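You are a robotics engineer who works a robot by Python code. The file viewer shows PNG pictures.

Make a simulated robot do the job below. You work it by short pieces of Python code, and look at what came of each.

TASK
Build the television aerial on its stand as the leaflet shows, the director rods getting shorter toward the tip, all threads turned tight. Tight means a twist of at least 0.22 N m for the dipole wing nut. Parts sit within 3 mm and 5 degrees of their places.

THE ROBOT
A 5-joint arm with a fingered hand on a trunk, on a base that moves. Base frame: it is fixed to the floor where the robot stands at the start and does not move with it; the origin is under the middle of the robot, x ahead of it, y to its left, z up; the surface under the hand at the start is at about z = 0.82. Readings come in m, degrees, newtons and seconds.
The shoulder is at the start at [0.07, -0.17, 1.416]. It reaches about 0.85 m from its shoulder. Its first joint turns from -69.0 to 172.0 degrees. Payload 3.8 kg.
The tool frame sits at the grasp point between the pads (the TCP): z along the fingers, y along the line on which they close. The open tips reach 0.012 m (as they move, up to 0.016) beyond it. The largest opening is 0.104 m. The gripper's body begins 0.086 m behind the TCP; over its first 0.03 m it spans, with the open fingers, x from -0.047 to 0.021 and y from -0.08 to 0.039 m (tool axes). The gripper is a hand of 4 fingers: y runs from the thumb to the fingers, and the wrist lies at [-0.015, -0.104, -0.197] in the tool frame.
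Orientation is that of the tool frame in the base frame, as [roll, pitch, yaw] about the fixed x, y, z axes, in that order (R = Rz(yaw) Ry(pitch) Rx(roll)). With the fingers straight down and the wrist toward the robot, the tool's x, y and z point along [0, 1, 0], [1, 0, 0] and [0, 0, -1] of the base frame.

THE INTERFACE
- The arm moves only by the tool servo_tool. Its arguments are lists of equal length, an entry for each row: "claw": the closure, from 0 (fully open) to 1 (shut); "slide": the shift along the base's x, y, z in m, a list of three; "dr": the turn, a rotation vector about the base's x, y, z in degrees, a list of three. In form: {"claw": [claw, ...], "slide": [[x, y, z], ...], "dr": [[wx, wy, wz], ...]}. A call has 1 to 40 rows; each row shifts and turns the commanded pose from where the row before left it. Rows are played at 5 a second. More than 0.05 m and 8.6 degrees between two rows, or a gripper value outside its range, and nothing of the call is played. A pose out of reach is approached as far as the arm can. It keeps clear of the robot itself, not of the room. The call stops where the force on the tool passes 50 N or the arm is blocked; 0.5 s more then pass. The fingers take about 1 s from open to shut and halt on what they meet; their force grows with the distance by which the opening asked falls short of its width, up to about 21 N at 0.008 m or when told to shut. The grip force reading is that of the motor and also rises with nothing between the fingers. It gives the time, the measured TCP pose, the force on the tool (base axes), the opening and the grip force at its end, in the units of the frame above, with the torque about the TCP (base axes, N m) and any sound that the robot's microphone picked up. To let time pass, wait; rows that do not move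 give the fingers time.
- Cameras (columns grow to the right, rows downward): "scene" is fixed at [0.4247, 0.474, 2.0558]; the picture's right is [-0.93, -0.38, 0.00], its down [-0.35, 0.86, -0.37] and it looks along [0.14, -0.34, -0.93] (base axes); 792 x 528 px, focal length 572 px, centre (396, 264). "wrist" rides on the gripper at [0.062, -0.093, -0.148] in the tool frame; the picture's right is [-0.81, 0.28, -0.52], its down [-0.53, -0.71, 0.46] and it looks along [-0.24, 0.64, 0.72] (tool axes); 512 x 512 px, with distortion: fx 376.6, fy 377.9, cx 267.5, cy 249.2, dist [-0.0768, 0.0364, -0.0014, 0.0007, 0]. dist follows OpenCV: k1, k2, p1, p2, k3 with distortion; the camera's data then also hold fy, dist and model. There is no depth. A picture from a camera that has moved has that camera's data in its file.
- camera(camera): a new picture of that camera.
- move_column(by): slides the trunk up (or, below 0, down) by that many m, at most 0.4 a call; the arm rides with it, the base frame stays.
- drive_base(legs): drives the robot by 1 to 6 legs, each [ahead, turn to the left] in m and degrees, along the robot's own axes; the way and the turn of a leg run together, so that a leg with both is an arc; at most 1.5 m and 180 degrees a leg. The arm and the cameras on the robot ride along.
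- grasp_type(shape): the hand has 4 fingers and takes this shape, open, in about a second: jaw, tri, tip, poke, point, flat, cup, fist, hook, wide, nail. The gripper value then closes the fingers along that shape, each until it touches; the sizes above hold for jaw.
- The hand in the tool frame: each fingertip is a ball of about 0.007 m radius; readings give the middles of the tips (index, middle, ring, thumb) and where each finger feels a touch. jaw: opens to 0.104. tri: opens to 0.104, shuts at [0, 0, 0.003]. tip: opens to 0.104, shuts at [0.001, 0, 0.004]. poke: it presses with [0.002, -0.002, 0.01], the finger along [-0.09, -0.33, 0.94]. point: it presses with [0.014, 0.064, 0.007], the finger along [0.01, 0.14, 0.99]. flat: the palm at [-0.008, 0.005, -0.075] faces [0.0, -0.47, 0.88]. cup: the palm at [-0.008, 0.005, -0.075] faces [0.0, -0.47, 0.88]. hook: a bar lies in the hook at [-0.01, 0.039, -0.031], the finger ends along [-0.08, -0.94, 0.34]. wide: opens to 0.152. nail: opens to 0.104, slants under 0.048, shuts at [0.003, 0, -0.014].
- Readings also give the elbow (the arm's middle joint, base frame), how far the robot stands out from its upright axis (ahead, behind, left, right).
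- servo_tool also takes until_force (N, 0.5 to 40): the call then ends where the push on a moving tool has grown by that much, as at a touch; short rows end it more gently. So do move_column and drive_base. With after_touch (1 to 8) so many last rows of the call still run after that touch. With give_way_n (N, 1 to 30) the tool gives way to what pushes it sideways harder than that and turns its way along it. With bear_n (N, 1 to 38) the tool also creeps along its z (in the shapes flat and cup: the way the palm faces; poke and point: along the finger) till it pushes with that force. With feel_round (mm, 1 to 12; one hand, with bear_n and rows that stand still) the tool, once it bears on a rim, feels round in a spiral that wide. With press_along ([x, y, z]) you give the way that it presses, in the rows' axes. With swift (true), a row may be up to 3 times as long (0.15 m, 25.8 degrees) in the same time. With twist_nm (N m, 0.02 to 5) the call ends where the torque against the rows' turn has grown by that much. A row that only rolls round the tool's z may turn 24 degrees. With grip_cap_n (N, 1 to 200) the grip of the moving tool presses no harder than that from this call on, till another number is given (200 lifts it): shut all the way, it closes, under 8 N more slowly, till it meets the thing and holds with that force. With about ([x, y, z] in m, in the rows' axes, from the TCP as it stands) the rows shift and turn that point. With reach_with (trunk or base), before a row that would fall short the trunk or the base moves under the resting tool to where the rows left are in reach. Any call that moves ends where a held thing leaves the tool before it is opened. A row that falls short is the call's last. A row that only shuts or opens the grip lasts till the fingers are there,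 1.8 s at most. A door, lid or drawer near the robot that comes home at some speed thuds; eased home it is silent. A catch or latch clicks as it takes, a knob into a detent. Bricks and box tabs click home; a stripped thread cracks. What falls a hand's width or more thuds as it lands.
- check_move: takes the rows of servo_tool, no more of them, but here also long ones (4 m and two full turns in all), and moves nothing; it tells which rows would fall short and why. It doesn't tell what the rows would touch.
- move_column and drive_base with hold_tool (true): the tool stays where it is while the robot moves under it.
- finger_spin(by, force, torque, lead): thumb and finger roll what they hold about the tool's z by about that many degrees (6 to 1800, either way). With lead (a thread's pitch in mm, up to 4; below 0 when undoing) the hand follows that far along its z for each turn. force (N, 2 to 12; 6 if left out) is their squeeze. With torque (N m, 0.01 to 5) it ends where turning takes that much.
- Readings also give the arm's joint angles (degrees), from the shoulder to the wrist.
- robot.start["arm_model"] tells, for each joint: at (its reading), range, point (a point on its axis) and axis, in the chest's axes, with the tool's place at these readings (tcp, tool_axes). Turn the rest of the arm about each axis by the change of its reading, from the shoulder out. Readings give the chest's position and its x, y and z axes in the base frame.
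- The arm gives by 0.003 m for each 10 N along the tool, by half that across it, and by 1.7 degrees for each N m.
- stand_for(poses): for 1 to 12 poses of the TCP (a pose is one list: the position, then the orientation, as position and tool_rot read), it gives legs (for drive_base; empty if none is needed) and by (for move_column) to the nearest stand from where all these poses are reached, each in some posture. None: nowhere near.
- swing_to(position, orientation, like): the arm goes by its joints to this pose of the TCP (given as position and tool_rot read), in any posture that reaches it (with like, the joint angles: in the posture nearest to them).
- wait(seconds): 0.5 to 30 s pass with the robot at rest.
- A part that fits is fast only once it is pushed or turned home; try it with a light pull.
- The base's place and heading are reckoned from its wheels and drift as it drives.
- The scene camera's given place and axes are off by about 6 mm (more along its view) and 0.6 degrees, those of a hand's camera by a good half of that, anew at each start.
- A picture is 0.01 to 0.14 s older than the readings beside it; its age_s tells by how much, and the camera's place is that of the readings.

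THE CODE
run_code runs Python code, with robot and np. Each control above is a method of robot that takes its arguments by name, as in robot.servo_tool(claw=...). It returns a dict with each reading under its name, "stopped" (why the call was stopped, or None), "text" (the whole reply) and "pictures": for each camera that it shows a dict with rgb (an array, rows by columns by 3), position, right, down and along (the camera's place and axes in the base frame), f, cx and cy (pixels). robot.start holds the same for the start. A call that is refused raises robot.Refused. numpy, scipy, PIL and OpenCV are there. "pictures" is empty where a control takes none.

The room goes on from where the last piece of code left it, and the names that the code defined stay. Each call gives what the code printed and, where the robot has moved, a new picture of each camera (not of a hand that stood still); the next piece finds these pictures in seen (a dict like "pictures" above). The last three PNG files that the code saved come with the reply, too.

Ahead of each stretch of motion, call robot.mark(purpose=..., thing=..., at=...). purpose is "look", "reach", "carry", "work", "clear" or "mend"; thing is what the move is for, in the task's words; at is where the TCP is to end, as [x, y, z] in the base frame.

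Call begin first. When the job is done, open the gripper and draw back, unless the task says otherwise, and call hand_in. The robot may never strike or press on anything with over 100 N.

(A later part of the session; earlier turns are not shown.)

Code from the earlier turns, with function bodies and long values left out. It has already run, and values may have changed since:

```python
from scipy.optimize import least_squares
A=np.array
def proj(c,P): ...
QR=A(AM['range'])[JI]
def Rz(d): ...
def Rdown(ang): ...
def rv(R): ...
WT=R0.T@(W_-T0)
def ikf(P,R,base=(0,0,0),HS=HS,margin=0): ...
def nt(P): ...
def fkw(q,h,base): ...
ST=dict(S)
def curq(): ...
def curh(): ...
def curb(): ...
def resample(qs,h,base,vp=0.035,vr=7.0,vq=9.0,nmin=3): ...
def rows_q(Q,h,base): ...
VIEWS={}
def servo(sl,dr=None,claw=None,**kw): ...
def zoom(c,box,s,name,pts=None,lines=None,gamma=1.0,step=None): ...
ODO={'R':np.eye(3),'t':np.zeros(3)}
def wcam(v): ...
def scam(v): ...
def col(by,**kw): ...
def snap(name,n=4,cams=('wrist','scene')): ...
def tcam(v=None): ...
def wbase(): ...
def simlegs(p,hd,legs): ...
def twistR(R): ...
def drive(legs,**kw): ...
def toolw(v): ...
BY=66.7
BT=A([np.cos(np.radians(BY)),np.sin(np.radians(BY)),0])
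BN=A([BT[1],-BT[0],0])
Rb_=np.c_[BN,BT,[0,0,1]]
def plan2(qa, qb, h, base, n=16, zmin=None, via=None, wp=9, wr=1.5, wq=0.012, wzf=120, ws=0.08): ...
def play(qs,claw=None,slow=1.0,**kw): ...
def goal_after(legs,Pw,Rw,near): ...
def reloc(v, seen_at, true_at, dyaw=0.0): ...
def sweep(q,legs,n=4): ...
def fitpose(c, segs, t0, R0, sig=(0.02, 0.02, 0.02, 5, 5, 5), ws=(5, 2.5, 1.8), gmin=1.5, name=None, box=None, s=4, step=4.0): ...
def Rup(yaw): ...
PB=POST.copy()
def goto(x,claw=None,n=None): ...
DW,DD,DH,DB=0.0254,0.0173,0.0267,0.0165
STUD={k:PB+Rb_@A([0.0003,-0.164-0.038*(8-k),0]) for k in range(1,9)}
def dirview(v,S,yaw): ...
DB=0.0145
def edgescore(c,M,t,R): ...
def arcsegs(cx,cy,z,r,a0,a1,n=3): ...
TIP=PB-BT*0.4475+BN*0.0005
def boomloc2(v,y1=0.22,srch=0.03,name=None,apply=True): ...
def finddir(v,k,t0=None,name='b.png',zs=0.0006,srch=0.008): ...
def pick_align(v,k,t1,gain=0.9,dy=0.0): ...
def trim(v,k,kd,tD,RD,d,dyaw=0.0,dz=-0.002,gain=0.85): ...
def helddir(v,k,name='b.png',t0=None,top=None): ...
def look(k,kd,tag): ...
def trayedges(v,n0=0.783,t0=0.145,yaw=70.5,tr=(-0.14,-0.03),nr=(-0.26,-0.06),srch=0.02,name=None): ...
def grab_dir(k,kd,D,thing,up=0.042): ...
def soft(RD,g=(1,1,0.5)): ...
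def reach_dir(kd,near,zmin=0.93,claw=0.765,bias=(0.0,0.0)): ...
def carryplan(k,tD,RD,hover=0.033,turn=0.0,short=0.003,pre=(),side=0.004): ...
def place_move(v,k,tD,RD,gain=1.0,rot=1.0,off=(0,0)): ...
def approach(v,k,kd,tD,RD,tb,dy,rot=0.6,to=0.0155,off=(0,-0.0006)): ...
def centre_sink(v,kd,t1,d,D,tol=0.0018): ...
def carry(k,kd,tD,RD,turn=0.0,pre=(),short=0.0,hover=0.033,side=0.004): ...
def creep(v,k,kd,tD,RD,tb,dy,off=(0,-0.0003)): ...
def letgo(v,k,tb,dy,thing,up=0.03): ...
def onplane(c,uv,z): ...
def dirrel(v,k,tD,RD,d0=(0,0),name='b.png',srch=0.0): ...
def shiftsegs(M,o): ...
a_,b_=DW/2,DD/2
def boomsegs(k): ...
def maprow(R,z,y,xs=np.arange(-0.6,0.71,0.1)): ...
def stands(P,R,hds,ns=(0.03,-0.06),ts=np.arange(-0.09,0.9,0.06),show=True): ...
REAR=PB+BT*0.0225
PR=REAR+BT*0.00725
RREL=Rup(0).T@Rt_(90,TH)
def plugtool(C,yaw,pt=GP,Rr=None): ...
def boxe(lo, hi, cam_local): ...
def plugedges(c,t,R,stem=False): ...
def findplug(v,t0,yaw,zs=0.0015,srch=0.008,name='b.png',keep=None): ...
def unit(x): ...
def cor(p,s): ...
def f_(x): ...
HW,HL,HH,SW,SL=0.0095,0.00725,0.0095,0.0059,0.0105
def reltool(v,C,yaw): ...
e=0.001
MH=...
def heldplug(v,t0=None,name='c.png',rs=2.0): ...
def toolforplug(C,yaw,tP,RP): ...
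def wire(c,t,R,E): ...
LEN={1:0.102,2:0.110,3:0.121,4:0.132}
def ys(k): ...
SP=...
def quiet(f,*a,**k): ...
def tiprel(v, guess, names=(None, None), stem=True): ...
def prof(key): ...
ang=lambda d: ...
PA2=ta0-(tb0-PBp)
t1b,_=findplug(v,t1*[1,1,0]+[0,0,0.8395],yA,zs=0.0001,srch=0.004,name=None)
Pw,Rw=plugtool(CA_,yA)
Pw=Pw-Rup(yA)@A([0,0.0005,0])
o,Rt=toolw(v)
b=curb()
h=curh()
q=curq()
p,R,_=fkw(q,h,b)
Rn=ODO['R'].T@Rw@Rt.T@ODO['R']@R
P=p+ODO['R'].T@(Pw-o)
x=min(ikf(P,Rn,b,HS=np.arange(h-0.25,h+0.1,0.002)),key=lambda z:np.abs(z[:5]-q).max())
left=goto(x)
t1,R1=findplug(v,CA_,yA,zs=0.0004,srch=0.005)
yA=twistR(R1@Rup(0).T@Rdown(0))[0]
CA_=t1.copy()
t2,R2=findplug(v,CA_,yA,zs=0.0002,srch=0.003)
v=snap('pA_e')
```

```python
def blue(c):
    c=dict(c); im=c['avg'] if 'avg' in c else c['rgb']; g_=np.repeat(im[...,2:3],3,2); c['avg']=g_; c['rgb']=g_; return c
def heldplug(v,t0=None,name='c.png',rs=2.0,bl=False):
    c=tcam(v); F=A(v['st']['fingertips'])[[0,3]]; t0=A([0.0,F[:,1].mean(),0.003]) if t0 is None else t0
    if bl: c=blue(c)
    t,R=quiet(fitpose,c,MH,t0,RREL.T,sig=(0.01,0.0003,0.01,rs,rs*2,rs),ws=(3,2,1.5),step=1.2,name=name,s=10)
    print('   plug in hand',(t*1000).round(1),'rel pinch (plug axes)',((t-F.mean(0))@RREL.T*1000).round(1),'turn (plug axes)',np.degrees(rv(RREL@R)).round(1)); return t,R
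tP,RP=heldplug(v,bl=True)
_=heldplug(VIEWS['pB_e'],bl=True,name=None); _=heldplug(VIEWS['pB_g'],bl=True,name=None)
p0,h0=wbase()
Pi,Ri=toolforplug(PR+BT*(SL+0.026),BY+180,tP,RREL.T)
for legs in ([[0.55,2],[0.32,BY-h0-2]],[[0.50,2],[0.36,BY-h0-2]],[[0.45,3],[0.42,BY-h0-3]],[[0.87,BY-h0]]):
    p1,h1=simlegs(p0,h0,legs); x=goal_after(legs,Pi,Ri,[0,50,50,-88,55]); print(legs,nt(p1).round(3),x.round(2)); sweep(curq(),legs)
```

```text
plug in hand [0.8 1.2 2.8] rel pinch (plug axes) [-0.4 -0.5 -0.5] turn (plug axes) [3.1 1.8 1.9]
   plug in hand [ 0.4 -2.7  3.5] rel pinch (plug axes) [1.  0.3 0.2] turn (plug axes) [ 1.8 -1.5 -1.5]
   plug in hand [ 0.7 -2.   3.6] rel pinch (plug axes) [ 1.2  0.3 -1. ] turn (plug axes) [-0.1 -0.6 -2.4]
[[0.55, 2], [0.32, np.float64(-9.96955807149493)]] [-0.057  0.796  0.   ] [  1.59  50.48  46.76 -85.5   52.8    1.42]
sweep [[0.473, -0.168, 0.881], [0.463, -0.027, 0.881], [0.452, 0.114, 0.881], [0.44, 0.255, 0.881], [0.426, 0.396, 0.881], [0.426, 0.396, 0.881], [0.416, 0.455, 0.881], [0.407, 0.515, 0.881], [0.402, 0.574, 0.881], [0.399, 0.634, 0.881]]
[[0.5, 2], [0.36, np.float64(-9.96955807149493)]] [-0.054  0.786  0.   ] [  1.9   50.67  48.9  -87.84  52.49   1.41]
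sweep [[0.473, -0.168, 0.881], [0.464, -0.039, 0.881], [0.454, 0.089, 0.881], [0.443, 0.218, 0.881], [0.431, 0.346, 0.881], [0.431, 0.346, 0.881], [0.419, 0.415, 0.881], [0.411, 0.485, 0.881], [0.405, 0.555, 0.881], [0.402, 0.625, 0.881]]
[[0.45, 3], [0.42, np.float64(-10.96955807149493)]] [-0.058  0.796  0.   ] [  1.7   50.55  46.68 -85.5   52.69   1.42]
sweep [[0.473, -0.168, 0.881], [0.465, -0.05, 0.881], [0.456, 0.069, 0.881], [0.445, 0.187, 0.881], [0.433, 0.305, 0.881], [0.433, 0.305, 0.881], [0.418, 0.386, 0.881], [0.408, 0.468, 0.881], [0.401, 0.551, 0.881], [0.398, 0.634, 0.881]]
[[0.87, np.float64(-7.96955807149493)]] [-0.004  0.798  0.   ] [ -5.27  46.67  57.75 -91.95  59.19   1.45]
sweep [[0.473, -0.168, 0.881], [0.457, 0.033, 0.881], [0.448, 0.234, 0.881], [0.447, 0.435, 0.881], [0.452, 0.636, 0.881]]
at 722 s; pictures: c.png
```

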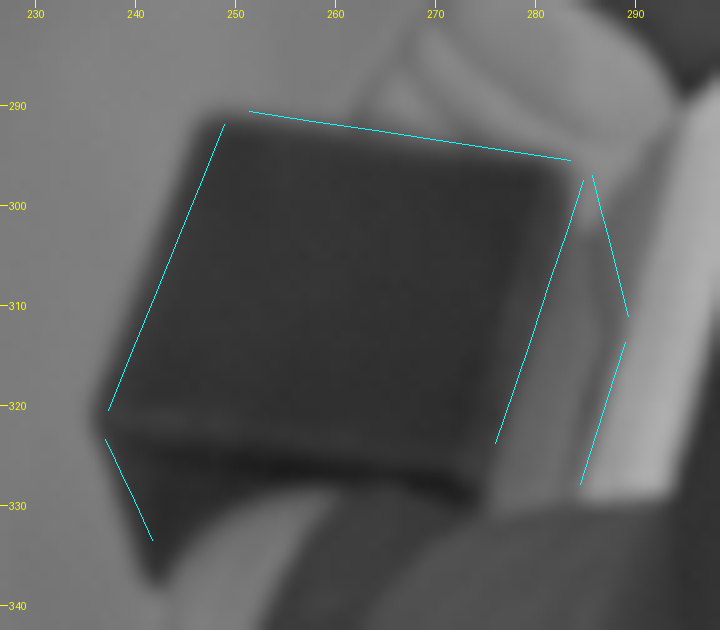

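```python
def red(c):
    c=dict(c); im=(c['avg'] if 'avg' in c else c['rgb']).astype(float); g_=np.repeat(np.clip((im[...,0:1]-im[...,1:2])*2+20,0,255),3,2); c['avg']=g_; c['rgb']=g_; return c
t_,R_=fitpose(red(tcam(v)),[MH[i] for i in (0,2,3,4,5)],A([0,0.001,0.003]),RREL.T,sig=(0.01,0.0003,0.01,2,4,2),ws=(3,2,1.5),step=1.2,name='c.png',s=10); print(t_*1000)
tP=t_; RP=RREL.T
cs=scam(v)
print('dipole near',nt(onplane(cs,[[204,457]],0.955)[0]),'far',nt(onplane(cs,[[135,367]],0.955)[0]))
for i,(un,uf) in enumerate((((176,492),(97,386)),((167,493),(86,383)),((158,493),(74,379)),((150,494),(61,375)))):
    a=onplane(cs,[un,uf],0.9586+0.04*i); print(i,((a-PB)@Rb_).round(4).tolist())
AER=[PB+BN*x+A([0,0,0.02+0.04*i]) for i in range(4) for x in np.linspace(-0.115,0.115,24)]+[PB+A([0,0,z]) for z in np.linspace(0,0.18,10)]+[PB+BT*y-A([0,0,0.009]) for y in np.linspace(-0.46,0.0225,50)]
AER+=[STUD[k]+BN*x+A([0,0,0.0105]) for k in range(1,9) for x in np.linspace(-0.05-0.005*k,0.05+0.005*k,12)]+[PB-BT*y+BN*x+A([0,0,0.016]) for y in (0.07,0.11) for x in np.linspace(-0.115,0.115,24)]; AER=A(AER)
HP=[(0,0.016,0.004),(0,-0.016,0.003),(0,0.04,-0.02),(0,0.065,-0.05),(-0.04,0.06,-0.05),(-0.04,0.03,-0.025),(0.024,0.05,-0.07),(-0.047,0.04,-0.1),(0.024,-0.05,-0.06),(0,-0.04,-0.03),(0.062,-0.093,-0.148),(0.08,-0.09,-0.13),(-0.047,-0.08,-0.12),(0.021,0.039,-0.12),(-0.012,0,0.017)]
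def clear(q,h,b):
    p,R,pts=fkw(q,h,b); H=p+A(HP)@R.T; d1=np.linalg.norm(H[:,None]-AER[None],axis=2).min()
    L=A([pts[2]+(pts[3]-pts[2])*s for s in np.linspace(0,1,8)]+[p+R@WT]); d2=np.linalg.norm(L[:,None]-AER[None],axis=2).min()-0.05
    return round(d1,3),round(d2,3),round(H[:,2].min(),3)
legs=[[0.50,2],[0.365,BY-h0-2]]; p_,hd_=p0,h0
for a,t in legs:
    for s in (0.25,0.5,0.75,1): pp,hh=simlegs(p_,hd_,[[a*s,t*s]]); print(nt(pp).round(2),clear(curq(),curh(),(pp[0],pp[1],hh)))
    p_,hd_=simlegs(p_,hd_,[[a,t]])
bw=(p_[0],p_[1],hd_); Pi,Ri=toolforplug(PR+BT*(SL+0.026),BY+180,tP,RP); x=goal_after(legs,Pi,Ri,[0,50,50,-88,55]); print(x)
for via in (BT*0.10-BN*0.08+A([0,0,0.02]),BT*0.13-BN*0.09+A([0,0,0.02])):
    Q=plan2(curq(),x[:5],curh(),bw,n=20,via=via,zmin=0.9,wr=0.4,ws=0.12)
    for q in Q[::2]:
        p,R,pts=fkw(q,curh(),bw); print(q.round(0),nt(p).round(3),np.round(twistR(R)),clear(q,curh(),bw))
    sl,dr=rows_q(resample(Q,curh(),curb(),vp=0.035,vr=7,vq=9),curh(),curb()); print(len(sl),robot.check_move(claw=[0]*len(sl),slide=sl,dr=dr)['text'][:300])
```

```text
fit mm [-0.41  0.03 -1.55] deg [ 2.06 -1.31 -1.6 ] | sd [0.2  0.28 0.11 0.61 0.54 1.25] n 60 inl 1.00
[1.165  1.4134 4.0228]
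dipole near [0.5293 0.7727 0.955 ] far [0.7529 0.7518 0.955 ]
0 [[-0.1298, 0.0005, 0.02], [0.1268, -0.0048, 0.02]]
1 [[-0.1301, 0.002, 0.06], [0.1264, -0.0037, 0.06]]
2 [[-0.1299, 0.0017, 0.1], [0.1273, -0.0032, 0.1]]
3 [[-0.1328, 0.0003, 0.14], [0.1278, -0.0023, 0.14]]
[-0.01  0.05  0.  ] (np.float64(0.332), np.float64(0.318), np.float64(0.879))
[-0.02  0.18  0.  ] (np.float64(0.22), np.float64(0.232), np.float64(0.879))
[-0.03  0.3   0.  ] (np.float64(0.12), np.float64(0.188), np.float64(0.879))
[-0.05  0.43  0.  ] (np.float64(0.083), np.float64(0.192), np.float64(0.879))
[-0.05  0.52  0.  ] (np.float64(0.086), np.float64(0.192), np.float64(0.879))
[-0.06  0.61  0.  ] (np.float64(0.088), np.float64(0.184), np.float64(0.879))
[-0.06  0.7   0.  ] (np.float64(0.089), np.float64(0.164), np.float64(0.879))
[-0.05  0.79  0.  ] (np.float64(0.068), np.float64(0.163), np.float64(0.879))
[  1.5366  50.446   48.2833 -86.9913  52.8502   1.4155]
[-46.  31.  81. -87.  92.] [0.402 0.63  0.881] [-31.  50.] (np.float64(0.068), np.float64(0.163), np.float64(0.879))
[-42.  33.  87. -97.  88.] [0.409 0.687 0.902] [-29.  52.] (np.float64(0.056), np.float64(0.155), np.float64(0.9))
[ -37.   34.   91. -104.   84.] [0.411 0.746 0.918] [-28.  51.] (np.float64(0.051), np.float64(0.163), np.float64(0.915))
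[ -32.   35.   92. -109.   80.] [0.418 0.797 0.933] [-26.  50.] (np.float64(0.05), np.float64(0.166), np.float64(0.93))
[ -26.   37.   92. -111.   76.] [0.433 0.839 0.947] [-25.  50.] (np.float64(0.041), np.float64(0.167), np.float64(0.944))
[ -21.   39.   89. -112.   73.] [0.455 0.872 0.959] [-24.  50.] (np.float64(0.044), np.float64(0.162), np.float64(0.956))
[ -16.   41.   84. -111.   69.] [0.484 0.894 0.968] [-24.  50.] (np.float64(0.05), np.float64(0.157), np.float64(0.966))
[ -12.   43.   77. -108.   65.] [0.52  0.907 0.976] [-24.  51.] (np.float64(0.049), np.float64(0.149), np.float64(0.973))
[  -7.   45.   68. -102.   61.] [0.561 0.911 0.982] [-24.  51.] (np.float64(0.052), np.float64(0.14), np.float64(0.979))
[ -3.  48.  58. -95.  57.] [0.607 0.91  0.99 ] [-24.  51.] (np.float64(0.052), np.float64(0.134), np.float64(0.987))
[  2.  50.  48. -87.  53.] [0.653 0.904 1.002] [-23.  50.] (np.float64(0.048), np.float64(0.133), np.float64(0.999))
16 every row is in reach
fingertips at the last pose, as now bent (base frame): [[0.706, -0.131, 0.999], [0.702, -0.085, 1.046], [0.697, -0.09, 1.063], [0.678, -0.121, 1.001]]
[-46.  31.  81. -87.  92.] [0.402 0.63  0.881] [-31.  50.] (np.float64(0.068), np.float64(0.163), np.float64(0.879))
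[-41.  33.  87. -97.  88.] [0.407 0.696 0.902] [-29.  51.] (np.float64(0.056), np.float64(0.157), np.float64(0.899))
[ -35.   34.   92. -105.   83.] [0.406 0.764 0.917] [-27.  50.] (np.float64(0.058), np.float64(0.168), np.float64(0.914))
[ -29.   35.   94. -109.   79.] [0.412 0.821 0.933] [-25.  49.] (np.float64(0.054), np.float64(0.174), np.float64(0.93))
[ -24.   36.   93. -112.   75.] [0.426 0.868 0.947] [-23.  47.] (np.float64(0.055), np.float64(0.176), np.float64(0.944))
[ -18.   38.   90. -112.   71.] [0.447 0.902 0.96 ] [-22.  47.] (np.float64(0.071), np.float64(0.173), np.float64(0.956))
[ -13.   40.   85. -111.   67.] [0.476 0.923 0.969] [-22.  47.] (np.float64(0.076), np.float64(0.167), np.float64(0.966))
[  -9.   42.   78. -108.   63.] [0.513 0.931 0.976] [-22.  48.] (np.float64(0.073), np.float64(0.158), np.float64(0.973))
[  -6.   45.   69. -102.   60.] [0.557 0.929 0.982] [-23.  50.] (np.float64(0.069), np.float64(0.149), np.float64(0.979))
[ -2.  47.  59. -95.  56.] [0.605 0.919 0.99 ] [-23.  50.] (np.float64(0.061), np.float64(0.139), np.float64(0.987))
[  2.  50.  48. -87.  53.] [0.653 0.904 1.002] [-23.  50.] (np.float64(0.048), np.float64(0.133), np.float64(0.999))
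17 every row is in reach
fingertips at the last pose, as now bent (base frame): [[0.706, -0.132, 0.999], [0.702, -0.085, 1.046], [0.697, -0.09, 1.063], [0.678, -0.121, 1.0]]
at 722 s; pictures: scene, wrist, c.png
```

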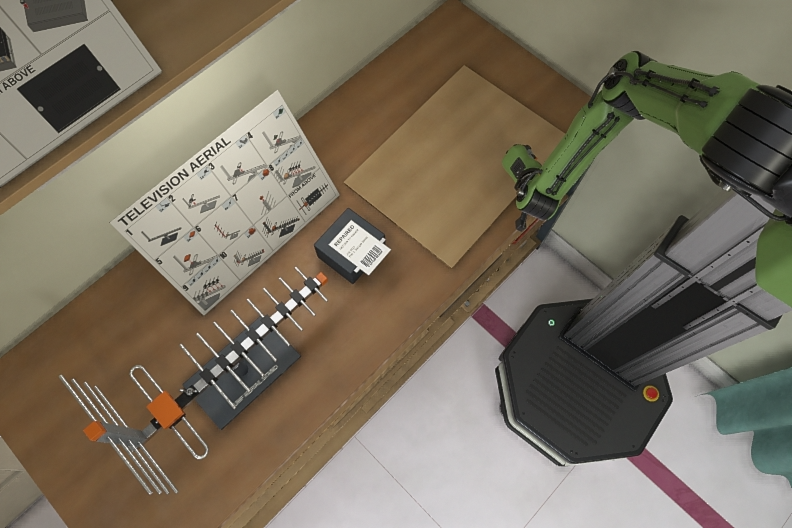

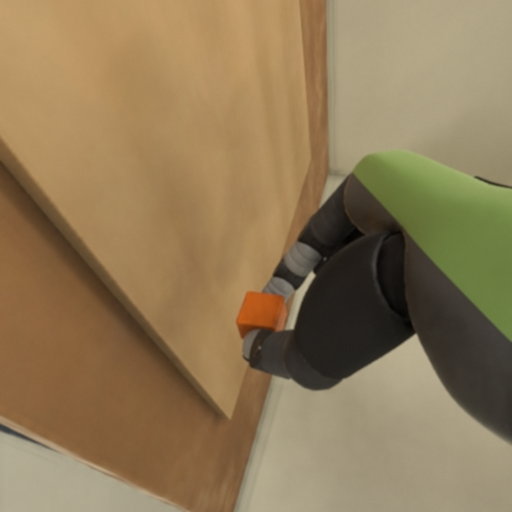

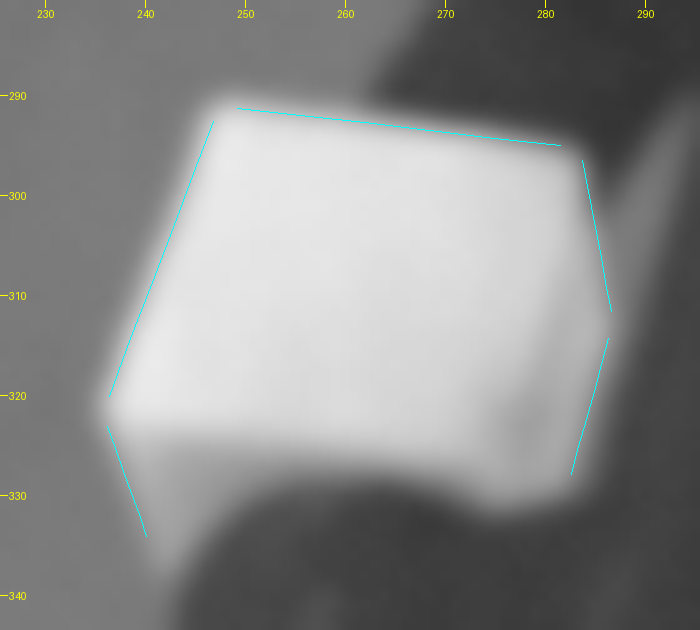

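```python
AER=np.vstack([AER,[PB+BN*x+A([0,0,0.02+0.04*i]) for i in range(4) for x in (-0.132,-0.123,0.123,0.132)]])
legs=[[0.50,2.3],[0.365,BY-h0-2.3]]
r=drive(legs)
v=snap('pA_f')
```

```text
stop: None | P [0.6082 0.4469 0.8808] nt [0.4241 0.6243 0.8808] rpy [179.9, 50.4, 56.5] F [-1.0, 0.0, -0.9] T [0.01, 0.03, 0.02] gap 0.0201 gf 11.0
   q [-46.3  30.9  81.  -87.2  92.3] h 1.4842 base [0.2417, 0.7634, 64.7] clk 726.6
    {'touch': [[-0.0003, 0.0096, 0.0031], None, None, [0.0002, -0.0091, 0.0022]]}
   base by wheels [-0.0613  0.7981] hd 67.0 | by command [-0.0559  0.791 ] hd 66.7
at 727 s; pictures: scene, wrist
```

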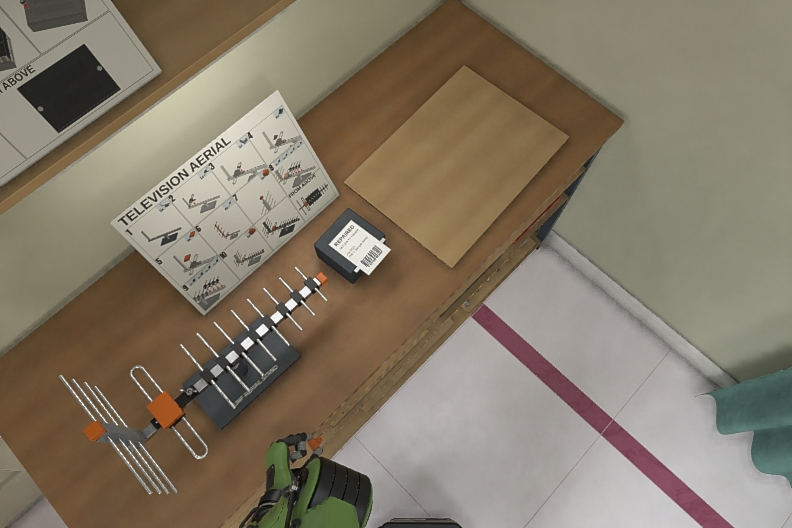

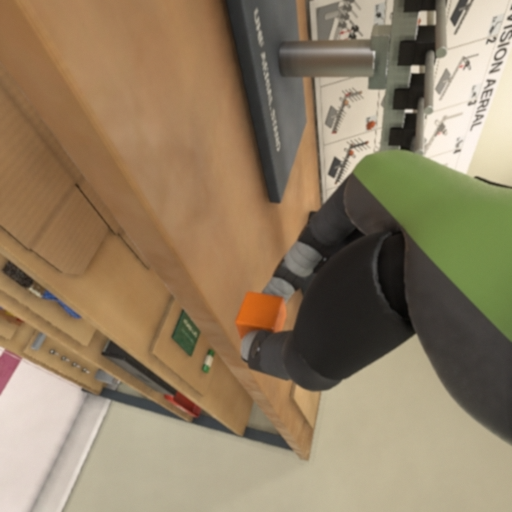

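```python
cs=scam(v); c=wcam(v); o,Rt=toolw(v); Cp=o+Rt@tP; Rp=Rt@RP
zoom(cs,(285,420,345,470),14,'a.png',lines=wire(cs,Cp,Rp,plugedges(cs,Cp,Rp,True)))
E=[((-0.009,ys(2),-0.018),(-0.009,ys(8),-0.018))]+[((-LEN.get(k,0.132+0.01*(k-4))/2,ys(k),DB-0.004),(-0.013,ys(k),DB-0.004)) for k in range(3,8)]+[((-DW/2,ys(k)-b_,DB-DH),(-DW/2,ys(k)+b_,DB-DH)) for k in range(3,8)]
zoom(c,(330,0,480,160),6,'b.png',lines=wire(c,TIP,Rup(BY),E))
```

```text
at 727 s; pictures: a.png, b.png
```

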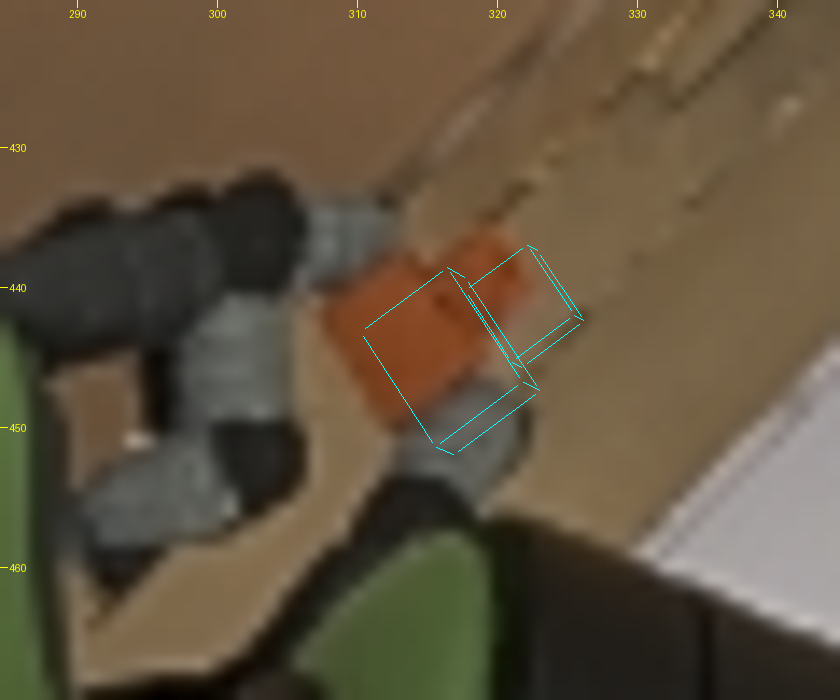

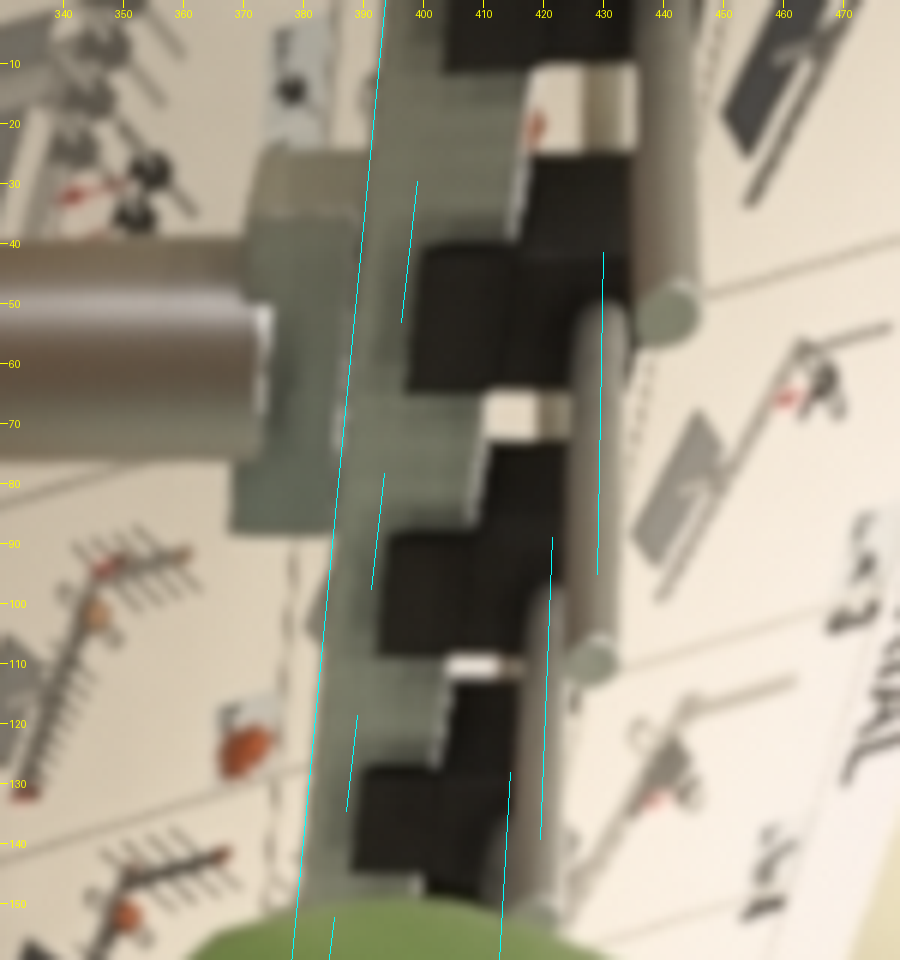

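```python
Wp=[(-DW/2,ys(k)+s*b_,DB-DH) for k in (6,5,4) for s in (1,-1)]; Wu=[(399.8,40.3),(397,65),(394.8,88),(392.5,109),(390,127),(388,145.3)]
print(proj(c,A([TIP+Rup(BY)@A(p) for p in Wp])).round(0).tolist())
Sp=[(-HW,-HL,HH),(HW,-HL,HH),(-HW,HL,HH)]; Su=[(307.2,442.2),(312.5,450.2),(313.5,437.3)]
def f_(x):
    Q=Rz(x[2]); fw=lambda P:Q@(P-Cp)+Cp+A([x[0],x[1],x[3]]); bw_=lambda P:Q.T@(P-Cp-A([x[0],x[1],x[3]]))+Cp
    return np.r_[(proj(c,A([bw_(TIP+Rup(BY)@A(p)) for p in Wp]))-Wu).ravel(),2*(proj(cs,A([fw(Cp+Rp@A(p)) for p in Sp]))-Su).ravel(),x[2]/0.7]
s_=least_squares(f_,[0,0,0,0],x_scale=[.001,.001,.1,.001]); print(nt(A([*s_.x[:2],0])),s_.x[2:],f_(s_.x).round(1))
reloc(v,Cp,Cp+A([*s_.x[:2],0]),-s_.x[2])
Pi,Ri=toolforplug(PR+BT*(SL+0.028),BY+180,tP,RP); x=goal_after([],Pi,Ri,[0,50,50,-88,55]); print(x); bw=(*wbase()[0][:2],wbase()[1])
Q=plan2(curq(),x[:5],curh(),bw,n=20,via=BT*0.13-BN*0.10+A([0,0,0.02]),zmin=0.9,wr=0.4,ws=0.12)
for q in Q[::2]:
    p,R,pts=fkw(q,curh(),bw); print(q.round(0),nt(p).round(3),np.round(twistR(R)),[float(z) for z in clear(q,curh(),bw)],nt(pts[2]).round(2))
sl,dr=rows_q(resample(Q,curh(),curb(),vp=0.03,vr=7,vq=9),curh(),curb()); print(len(sl),robot.check_move(claw=[0]*len(sl),slide=sl,dr=dr)['text'][:300])
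```

```text
[[394.0, 78.0], [391.0, 98.0], [389.0, 119.0], [387.0, 135.0], [385.0, 152.0], [384.0, 166.0]]
[0.0049 0.0009 0.    ] [-7.6416 -0.0017] [ -0.5   7.6  -0.    3.4  -0.4   2.4  -0.1  -2.1   0.3  -2.1   0.7  -6.6   2.7  -2.2   0.6  -0.3   3.5   0.1 -10.9]
base now [-0.0248  0.8513] 59.06
[ -6.5477  49.9198  67.8946 -95.5627  54.4143   1.4062]
[-46.  31.  81. -87.  92.] [0.405 0.631 0.881] [-39.  50.] [0.055, 0.122, 0.879] [0.29 0.67 1.26]
[-43.  32.  90. -97.  88.] [0.406 0.697 0.902] [-35.  50.] [0.056, 0.119, 0.899] [0.3  0.68 1.25]
[ -38.   33.   97. -105.   84.] [0.403 0.765 0.919] [-32.  48.] [0.053, 0.136, 0.915] [0.3  0.7  1.24]
[ -34.   33.  102. -109.   80.] [0.407 0.823 0.935] [-28.  46.] [0.038, 0.149, 0.931] [0.31 0.72 1.23]
[ -29.   34.  104. -111.   76.] [0.419 0.87  0.95 ] [-24.  43.] [0.04, 0.154, 0.945] [0.32 0.74 1.22]
[ -24.   36.  103. -112.   72.] [0.439 0.904 0.962] [-22.  42.] [0.062, 0.153, 0.957] [0.33 0.76 1.22]
[ -20.   38.  100. -112.   68.] [0.469 0.925 0.973] [-20.  43.] [0.07, 0.145, 0.969] [0.35 0.78 1.22]
[ -16.   41.   94. -110.   64.] [0.506 0.933 0.982] [-20.  44.] [0.073, 0.136, 0.978] [0.36 0.8  1.23]
[ -13.   44.   87. -107.   61.] [0.552 0.931 0.989] [-21.  47.] [0.069, 0.126, 0.985] [0.38 0.81 1.24]
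[ -10.   47.   78. -102.   58.] [0.602 0.921 0.998] [-22.  49.] [0.062, 0.119, 0.995] [0.4  0.83 1.25]
[ -7.  50.  68. -96.  54.] [0.654 0.906 1.011] [-23.  50.] [0.051, 0.118, 1.009] [0.41 0.84 1.26]
20 every row is in reach
fingertips at the last pose, as now bent (base frame): [[0.927, 0.647, 1.009], [0.924, 0.692, 1.055], [0.92, 0.688, 1.073], [0.899, 0.657, 1.009]]
at 727 s; pictures: scene, wrist
```

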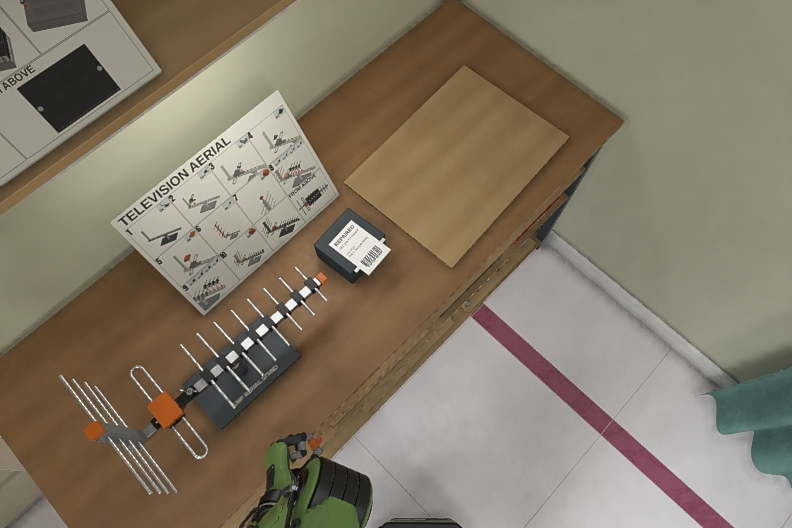

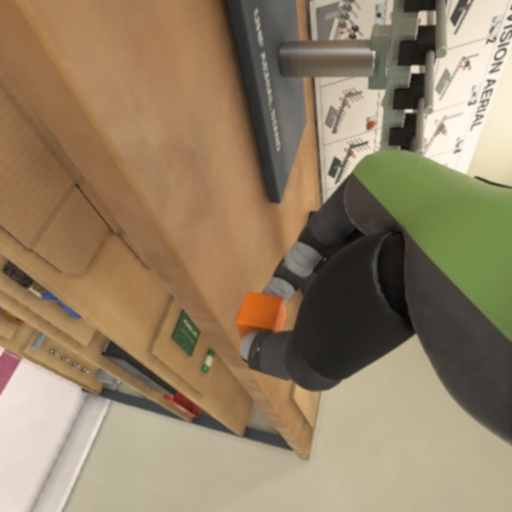

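```python
reloc(v,Cp+A([*s_.x[:2],0]),Cp,s_.x[2])
Wp=[(-DW/2,ys(k)+s*b_,DB-DH) for k in (7,6,5) for s in (1,-1)]
s_=least_squares(f_,[0,0,0,0],x_scale=[.001,.001,.1,.001]); print(nt(A([*s_.x[:2],0])),s_.x[2:],f_(s_.x).round(1))
reloc(v,Cp,Cp+A([*s_.x[:2],0]),-s_.x[2])
Pi,Ri=toolforplug(PR+BT*(SL+0.028),BY+180,tP,RP); x=goal_after([],Pi,Ri,[0,50,50,-88,55]); print(x); bw=(*wbase()[0][:2],wbase()[1])
Q=plan2(curq(),x[:5],curh(),bw,n=20,via=BT*0.13-BN*0.10+A([0,0,0.02]),zmin=0.9,wr=0.4,ws=0.12)
for q in Q[::2]:
    p,R,pts=fkw(q,curh(),bw); print(q.round(0),nt(p).round(3),np.round(twistR(R)),[float(z) for z in clear(q,curh(),bw)],nt(pts[2]).round(2))
sl,dr=rows_q(resample(Q,curh(),curb(),vp=0.03,vr=7,vq=9),curh(),curb()); print(len(sl),robot.check_move(claw=[0]*len(sl),slide=sl,dr=dr)['text'][:300])
```

```text
base now [-0.0559  0.791 ] 66.7
[0.0063 0.0025 0.    ] [ 0.6255 -0.0016] [ 0.3  0.7  0.4 -1.  -0.3  0.8 -0.2 -1.2 -0.1  1.4 -0.  -1.  -0.1 -0.3  0.2  0.  -0.4  0.2  0.9]
base now [-0.0513  0.7885] 67.33
[  1.7032  50.2447  47.471  -86.7669  53.1983   1.4181]
[-46.  31.  81. -87.  92.] [0.406 0.632 0.881] [-31.  50.] [0.065, 0.146, 0.879] [0.29 0.65 1.26]
[-42.  33.  88. -98.  88.] [0.408 0.699 0.902] [-28.  51.] [0.055, 0.141, 0.899] [0.3  0.67 1.25]
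[ -36.   33.   93. -105.   83.] [0.403 0.766 0.917] [-26.  50.] [0.061, 0.154, 0.914] [0.3  0.7  1.24]
[ -30.   34.   95. -109.   79.] [0.407 0.824 0.932] [-23.  48.] [0.043, 0.162, 0.929] [0.31 0.72 1.23]
[ -24.   36.   95. -112.   75.] [0.419 0.871 0.946] [-22.  47.] [0.048, 0.164, 0.942] [0.31 0.75 1.22]
[ -19.   37.   92. -112.   71.] [0.439 0.905 0.957] [-20.  46.] [0.068, 0.161, 0.953] [0.32 0.78 1.22]
[ -14.   39.   86. -111.   68.] [0.469 0.926 0.966] [-20.  47.] [0.074, 0.155, 0.962] [0.33 0.8  1.22]
[ -10.   42.   79. -108.   64.] [0.507 0.934 0.973] [-21.  48.] [0.071, 0.147, 0.969] [0.35 0.82 1.23]
[  -6.   44.   69. -103.   60.] [0.552 0.932 0.978] [-22.  50.] [0.071, 0.138, 0.975] [0.36 0.84 1.24]
[ -2.  47.  59. -95.  57.] [0.602 0.922 0.986] [-23.  50.] [0.064, 0.131, 0.983] [0.37 0.86 1.25]
[  2.  50.  47. -87.  53.] [0.654 0.906 0.999] [-23.  50.] [0.05, 0.128, 0.997] [0.38 0.87 1.27]
20 every row is in reach
fingertips at the last pose, as now bent (base frame): [[0.952, 0.598, 0.997], [0.955, 0.643, 1.043], [0.951, 0.639, 1.061], [0.926, 0.612, 0.997]]
at 727 s; pictures: scene, wrist
```

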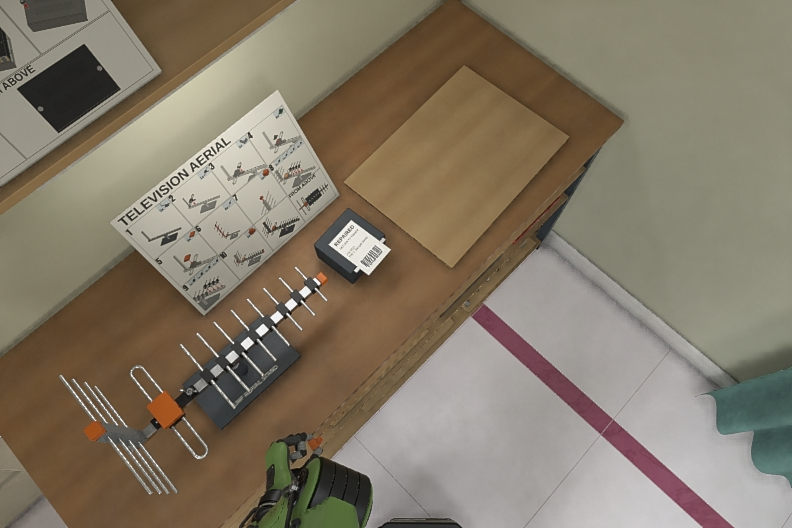

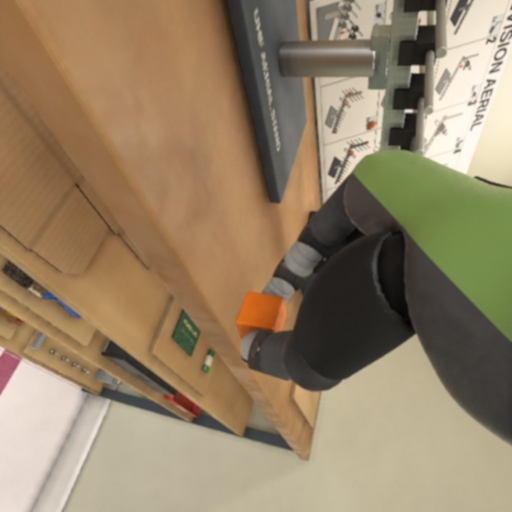

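```python
QR[3,0]=-111; Q=plan2(curq(),x[:5],curh(),bw,n=20,via=BT*0.13-BN*0.11+A([0,0,0.02]),zmin=0.9,wr=0.3,ws=0.12); QR[3,0]=-115
cl=A([clear(q,curh(),bw) for q in Q]); print(cl.min(0),Q[:,3].min())
assert cl[:,0].min()>0.04
r=play(Q,slow=0.9); print(curq()-x[:5])
v=snap('pA_g')
```

```text
[0.05  0.127 0.879] -107.9999999992077
stop: None | P [0.9381 0.6066 0.9987] nt [0.6818 0.885  0.9987] rpy [-179.8, 50.1, 64.1] F [0.2, -0.4, -0.6] T [-0.01, 0.03, -0.03] gap 0.0198 gf 10.6
   q [  1.7  50.2  47.6 -87.   53.1] h 1.484 base [0.2417, 0.7632, 64.7] clk 731.1
    {'touch': [[0.0004, 0.011, 0.0031], None, None, [-0.0006, -0.0091, 0.0024]], "joints allow a turn about the tool's z of": [0.0, 0.0]}
[-0.0032 -0.0447  0.129  -0.2331 -0.0983]
at 731 s; pictures: scene, wrist
```

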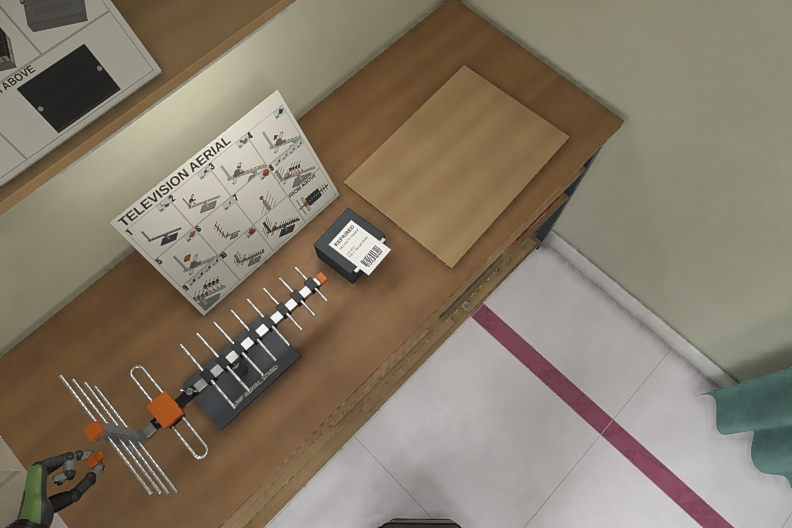

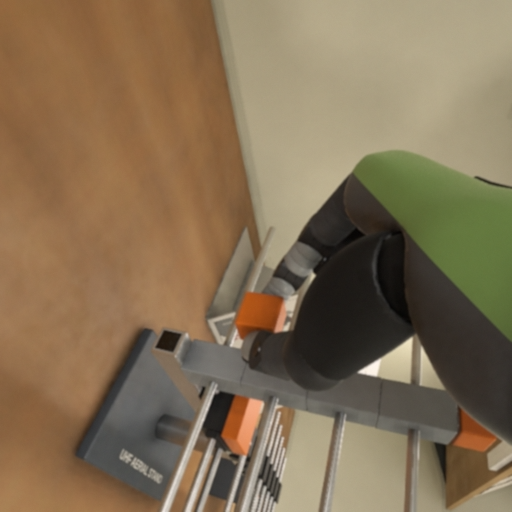

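```python
c=wcam(v); cs=scam(v); tP,RP=heldplug(v,t0=A([0.001,0.001,0.004])); o,Rt=toolw(v); Cp=o+Rt@tP; Rp=Rt@RP
print('plug rel seat',((Cp-PR)@Rb_*1000).round(1))
RB=Rup(BY)
FE=[((-0.009,0,0),(0.009,0,0)),((-0.009,0,-0.018),(0.009,0,-0.018)),((-0.009,0,0),(-0.009,0,-0.018)),((0.009,0,0),(0.009,0,-0.018)),((-0.009,0,-0.018),(-0.009,-0.12,-0.018)),((-0.009,0,0),(-0.009,-0.05,0))]
sv=0.01075; PE=[((sx*sv,-0.0225+sy*sv,0),(sx*sv,-0.0225+sy*sv,0.16)) for sx,sy in ((-1,1),(1,1),(-1,-1))]+[((-sv,-0.0225+sv,z),(sv,-0.0225+sv,z)) for z in (0,0.04,0.08,0.12,0.16)]+[((-0.128,-0.0225,0.02+0.04*i),(-0.012,-0.0225,0.02+0.04*i)) for i in range(4)]
zoom(c,(140,310,260,430),7.5,'a.png',lines=wire(c,REAR,RB,FE+PE))
zoom(c,(140,310,210,380),13,'b.png',gamma=0.8)
zoom(cs,(70,410,150,480),11,'c.png',lines=wire(cs,Cp,Rp,plugedges(cs,Cp,Rp,True))+wire(cs,REAR,RB,FE[:1]))
```

```text
plug in hand [1.6 0.7 3.9] rel pinch (plug axes) [-1.3 -0.  -1.6] turn (plug axes) [-1.   0.5 -0.3]
plug rel seat [ 0.2 34.3 66.2]
at 731 s; pictures: a.png, b.png, c.png
```

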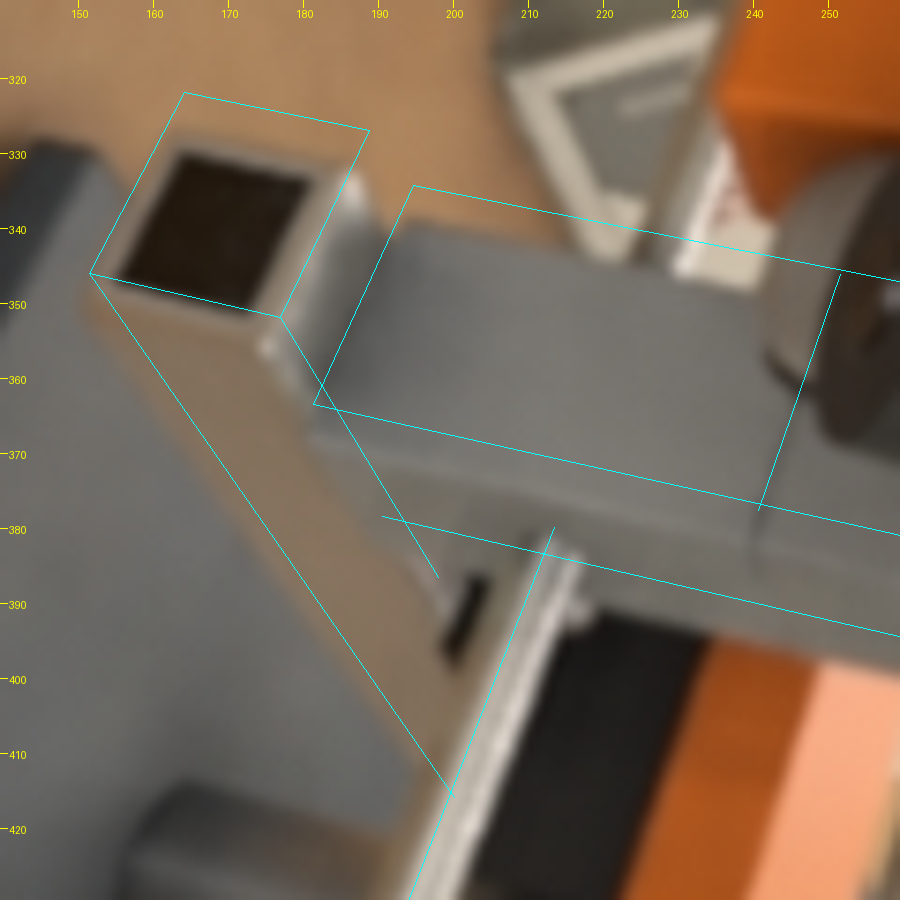

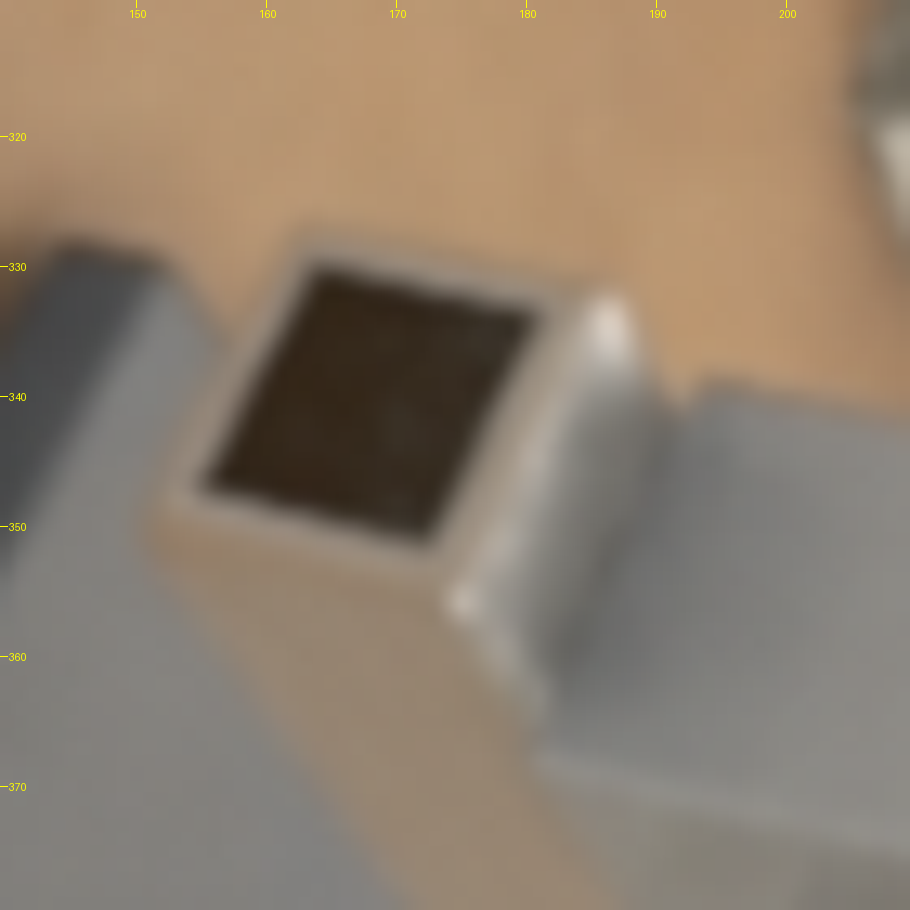

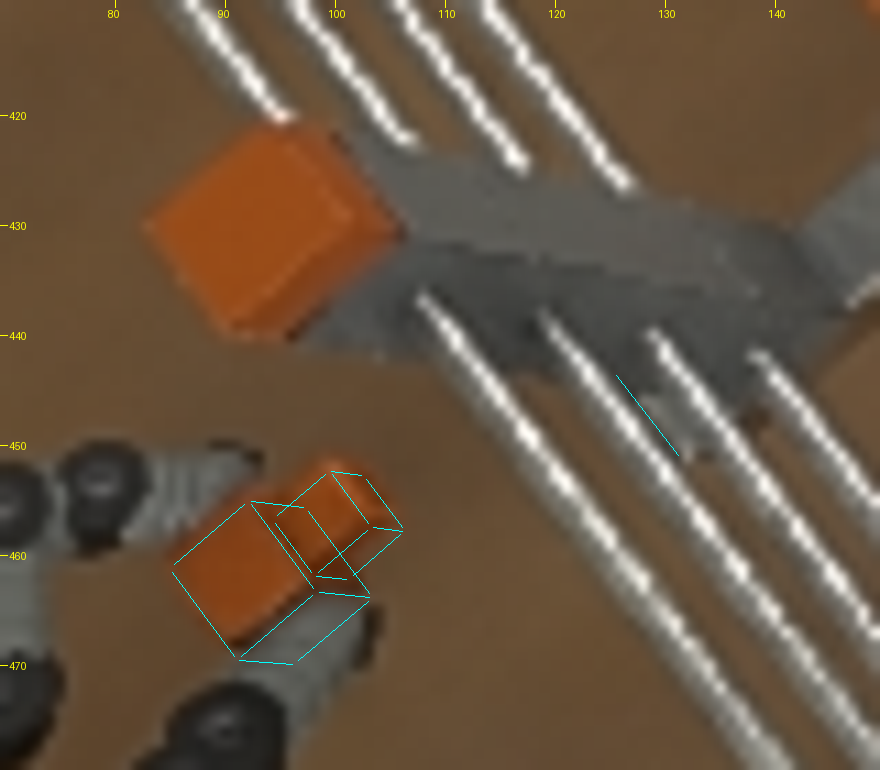

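```python
def rodsegs(i,x0,x1,y=-0.0225): return [((x0,y,0.02+0.04*i),(x1,y,0.02+0.04*i),0.003,s) for s in (1,-1)]
PM=[((sv,-0.0225+sv,0.003),(sv,-0.0225+sv,0.022)),((-sv,-0.0225-sv,0.025),(-sv,-0.0225-sv,0.052)),((-sv,-0.0225-sv,0.108),(-sv,-0.0225-sv,0.135)),((sv,-0.0225+sv,0.108),(sv,-0.0225+sv,0.132)),((sv,-0.0225+sv,0.146),(sv,-0.0225+sv,0.155))]
PM+=rodsegs(0,-0.085,-0.02)+rodsegs(1,-0.07,-0.02)+rodsegs(2,-0.06,-0.02)+rodsegs(3,-0.05,-0.02)+rodsegs(3,0.025,0.045)
BM=[((-0.009,-0.004,-0.018),(-0.009,-0.06,-0.018))]
t0_=REAR-BN*0.002-BT*0.001-A([0,0,0.001])
tR,RR=fitpose(c,PM+BM,t0_,RB,sig=(0.01,0.01,0.01,0.5,0.5,0.5),ws=(4,2.5,1.5),step=2,name='a.png',s=3); print('post',((tR-REAR)@Rb_*1000).round(1))
def opensegs(w): return [((-w+e,0,-0.009+s*w),(w-e,0,-0.009+s*w)) for s in (1,-1)]+[((s*w,0,-0.009-w+e),(s*w,0,-0.009+w-e)) for s in (1,-1)]
for w in (0.0064,0.0066,0.0068):
    tO,RO=quiet(fitpose,c,opensegs(w),tR,RR,sig=(0.01,0.01,0.01,0.02,0.02,0.02),ws=(3,2,1.2),step=1,name='b.png' if w==0.0066 else None,s=12); print(w,((tO-tR)@Rb_*1000).round(1))
u=proj(c,(tO+RO@A([0,0,-0.009]))[None])[0]; ray=unit(tO+RO@A([0,0,-0.009])-c['position']); print('ray',(ray@Rb_).round(3))
P0=tR+RR@A([0,0,-0.009]); Pn=c['position']+ray*((P0-c['position'])@RR[:,1])/(ray@RR[:,1]); print('opening on the end plane, rel model',((Pn-P0)@RR*1000).round(2))
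SR=[s for i in range(4) for s in rodsegs(i,-0.12,-0.03)+rodsegs(i,0.05,0.12)]+[((-sv,-0.0225+sv,0.07),(-sv,-0.0225+sv,0.15)),((sv,-0.0225-sv,0.01),(sv,-0.0225-sv,0.14))]+[((s*0.009,-0.036,0),(s*0.009,-0.06,0)) for s in (1,-1)]
tSr,RSr=fitpose(cs,SR,REAR,RB,sig=(0.01,0.01,0.00005,0.3,0.3,0.5),ws=(1.5,1.2),step=0.8,name='c.png',s=6); print('rear in scene',((tSr-REAR)@Rb_*1000).round(1))
gz=(Cp-(tR+PR-REAR))@Rb_; print('plug rel seat by hand camera',(gz*1000).round(1))
tQ,RQ=fitpose(red(cs),[SP[i] for i in (1,2,4,5)],tSr+PR-REAR+Rb_@gz,Rup(BY+180),sig=(0.01,0.01,0.00005,0.02,0.02,2),ws=(1.5,1.2),step=0.6); print('by scene (red)',((tQ-(tSr+PR-REAR))@Rb_*1000).round(1))
tQ,RQ=fitpose(cs,SP,tSr+PR-REAR+Rb_@gz,Rup(BY+180),sig=(0.01,0.01,0.00005,0.02,0.02,2),ws=(1.5,1.2),step=0.6); print('by scene',((tQ-(tSr+PR-REAR))@Rb_*1000).round(1))
```

```text
fit mm [-0.42  0.27  1.13] deg [ 0.19 -0.16 -0.2 ] | sd [0.16 0.25 0.06 0.12 0.04 0.21] n 214 inl 0.98
post [-2.4 -0.7  0.1]
0.0064 [-2.1  3.9  1.7]
0.0066 [ 0.6 -1.9 -1.7]
0.0068 [ 3.2 -7.7 -5.1]
ray [ 0.368 -0.802 -0.471]
opening on the end plane, rel model [-0.28  0.   -0.61]
fit mm [-1.46 -1.06 -0.  ] deg [-0.15  0.19 -0.05] | sd [0.21 0.14 0.05 0.08 0.17 0.07] n 280 inl 1.00
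rear in scene [-1.5 -1.1 -0. ]
plug rel seat by hand camera [ 2.6 35.  66.1]
fit mm [-0.51  0.17  0.  ] deg [-0.    0.    0.07] | sd [0.23 0.19 0.05 0.02 0.02 1.15] n 41 inl 1.00
by scene (red) [ 3.1 34.8 66.1]
fit mm [-1.11 -0.41 -0.  ] deg [ 0.   -0.   -1.17] | sd [0.17 0.19 0.05 0.02 0.02 0.99] n 60 inl 1.00
by scene [ 3.7 35.4 66.1]
at 731 s; pictures: a.png, b.png, c.png
```

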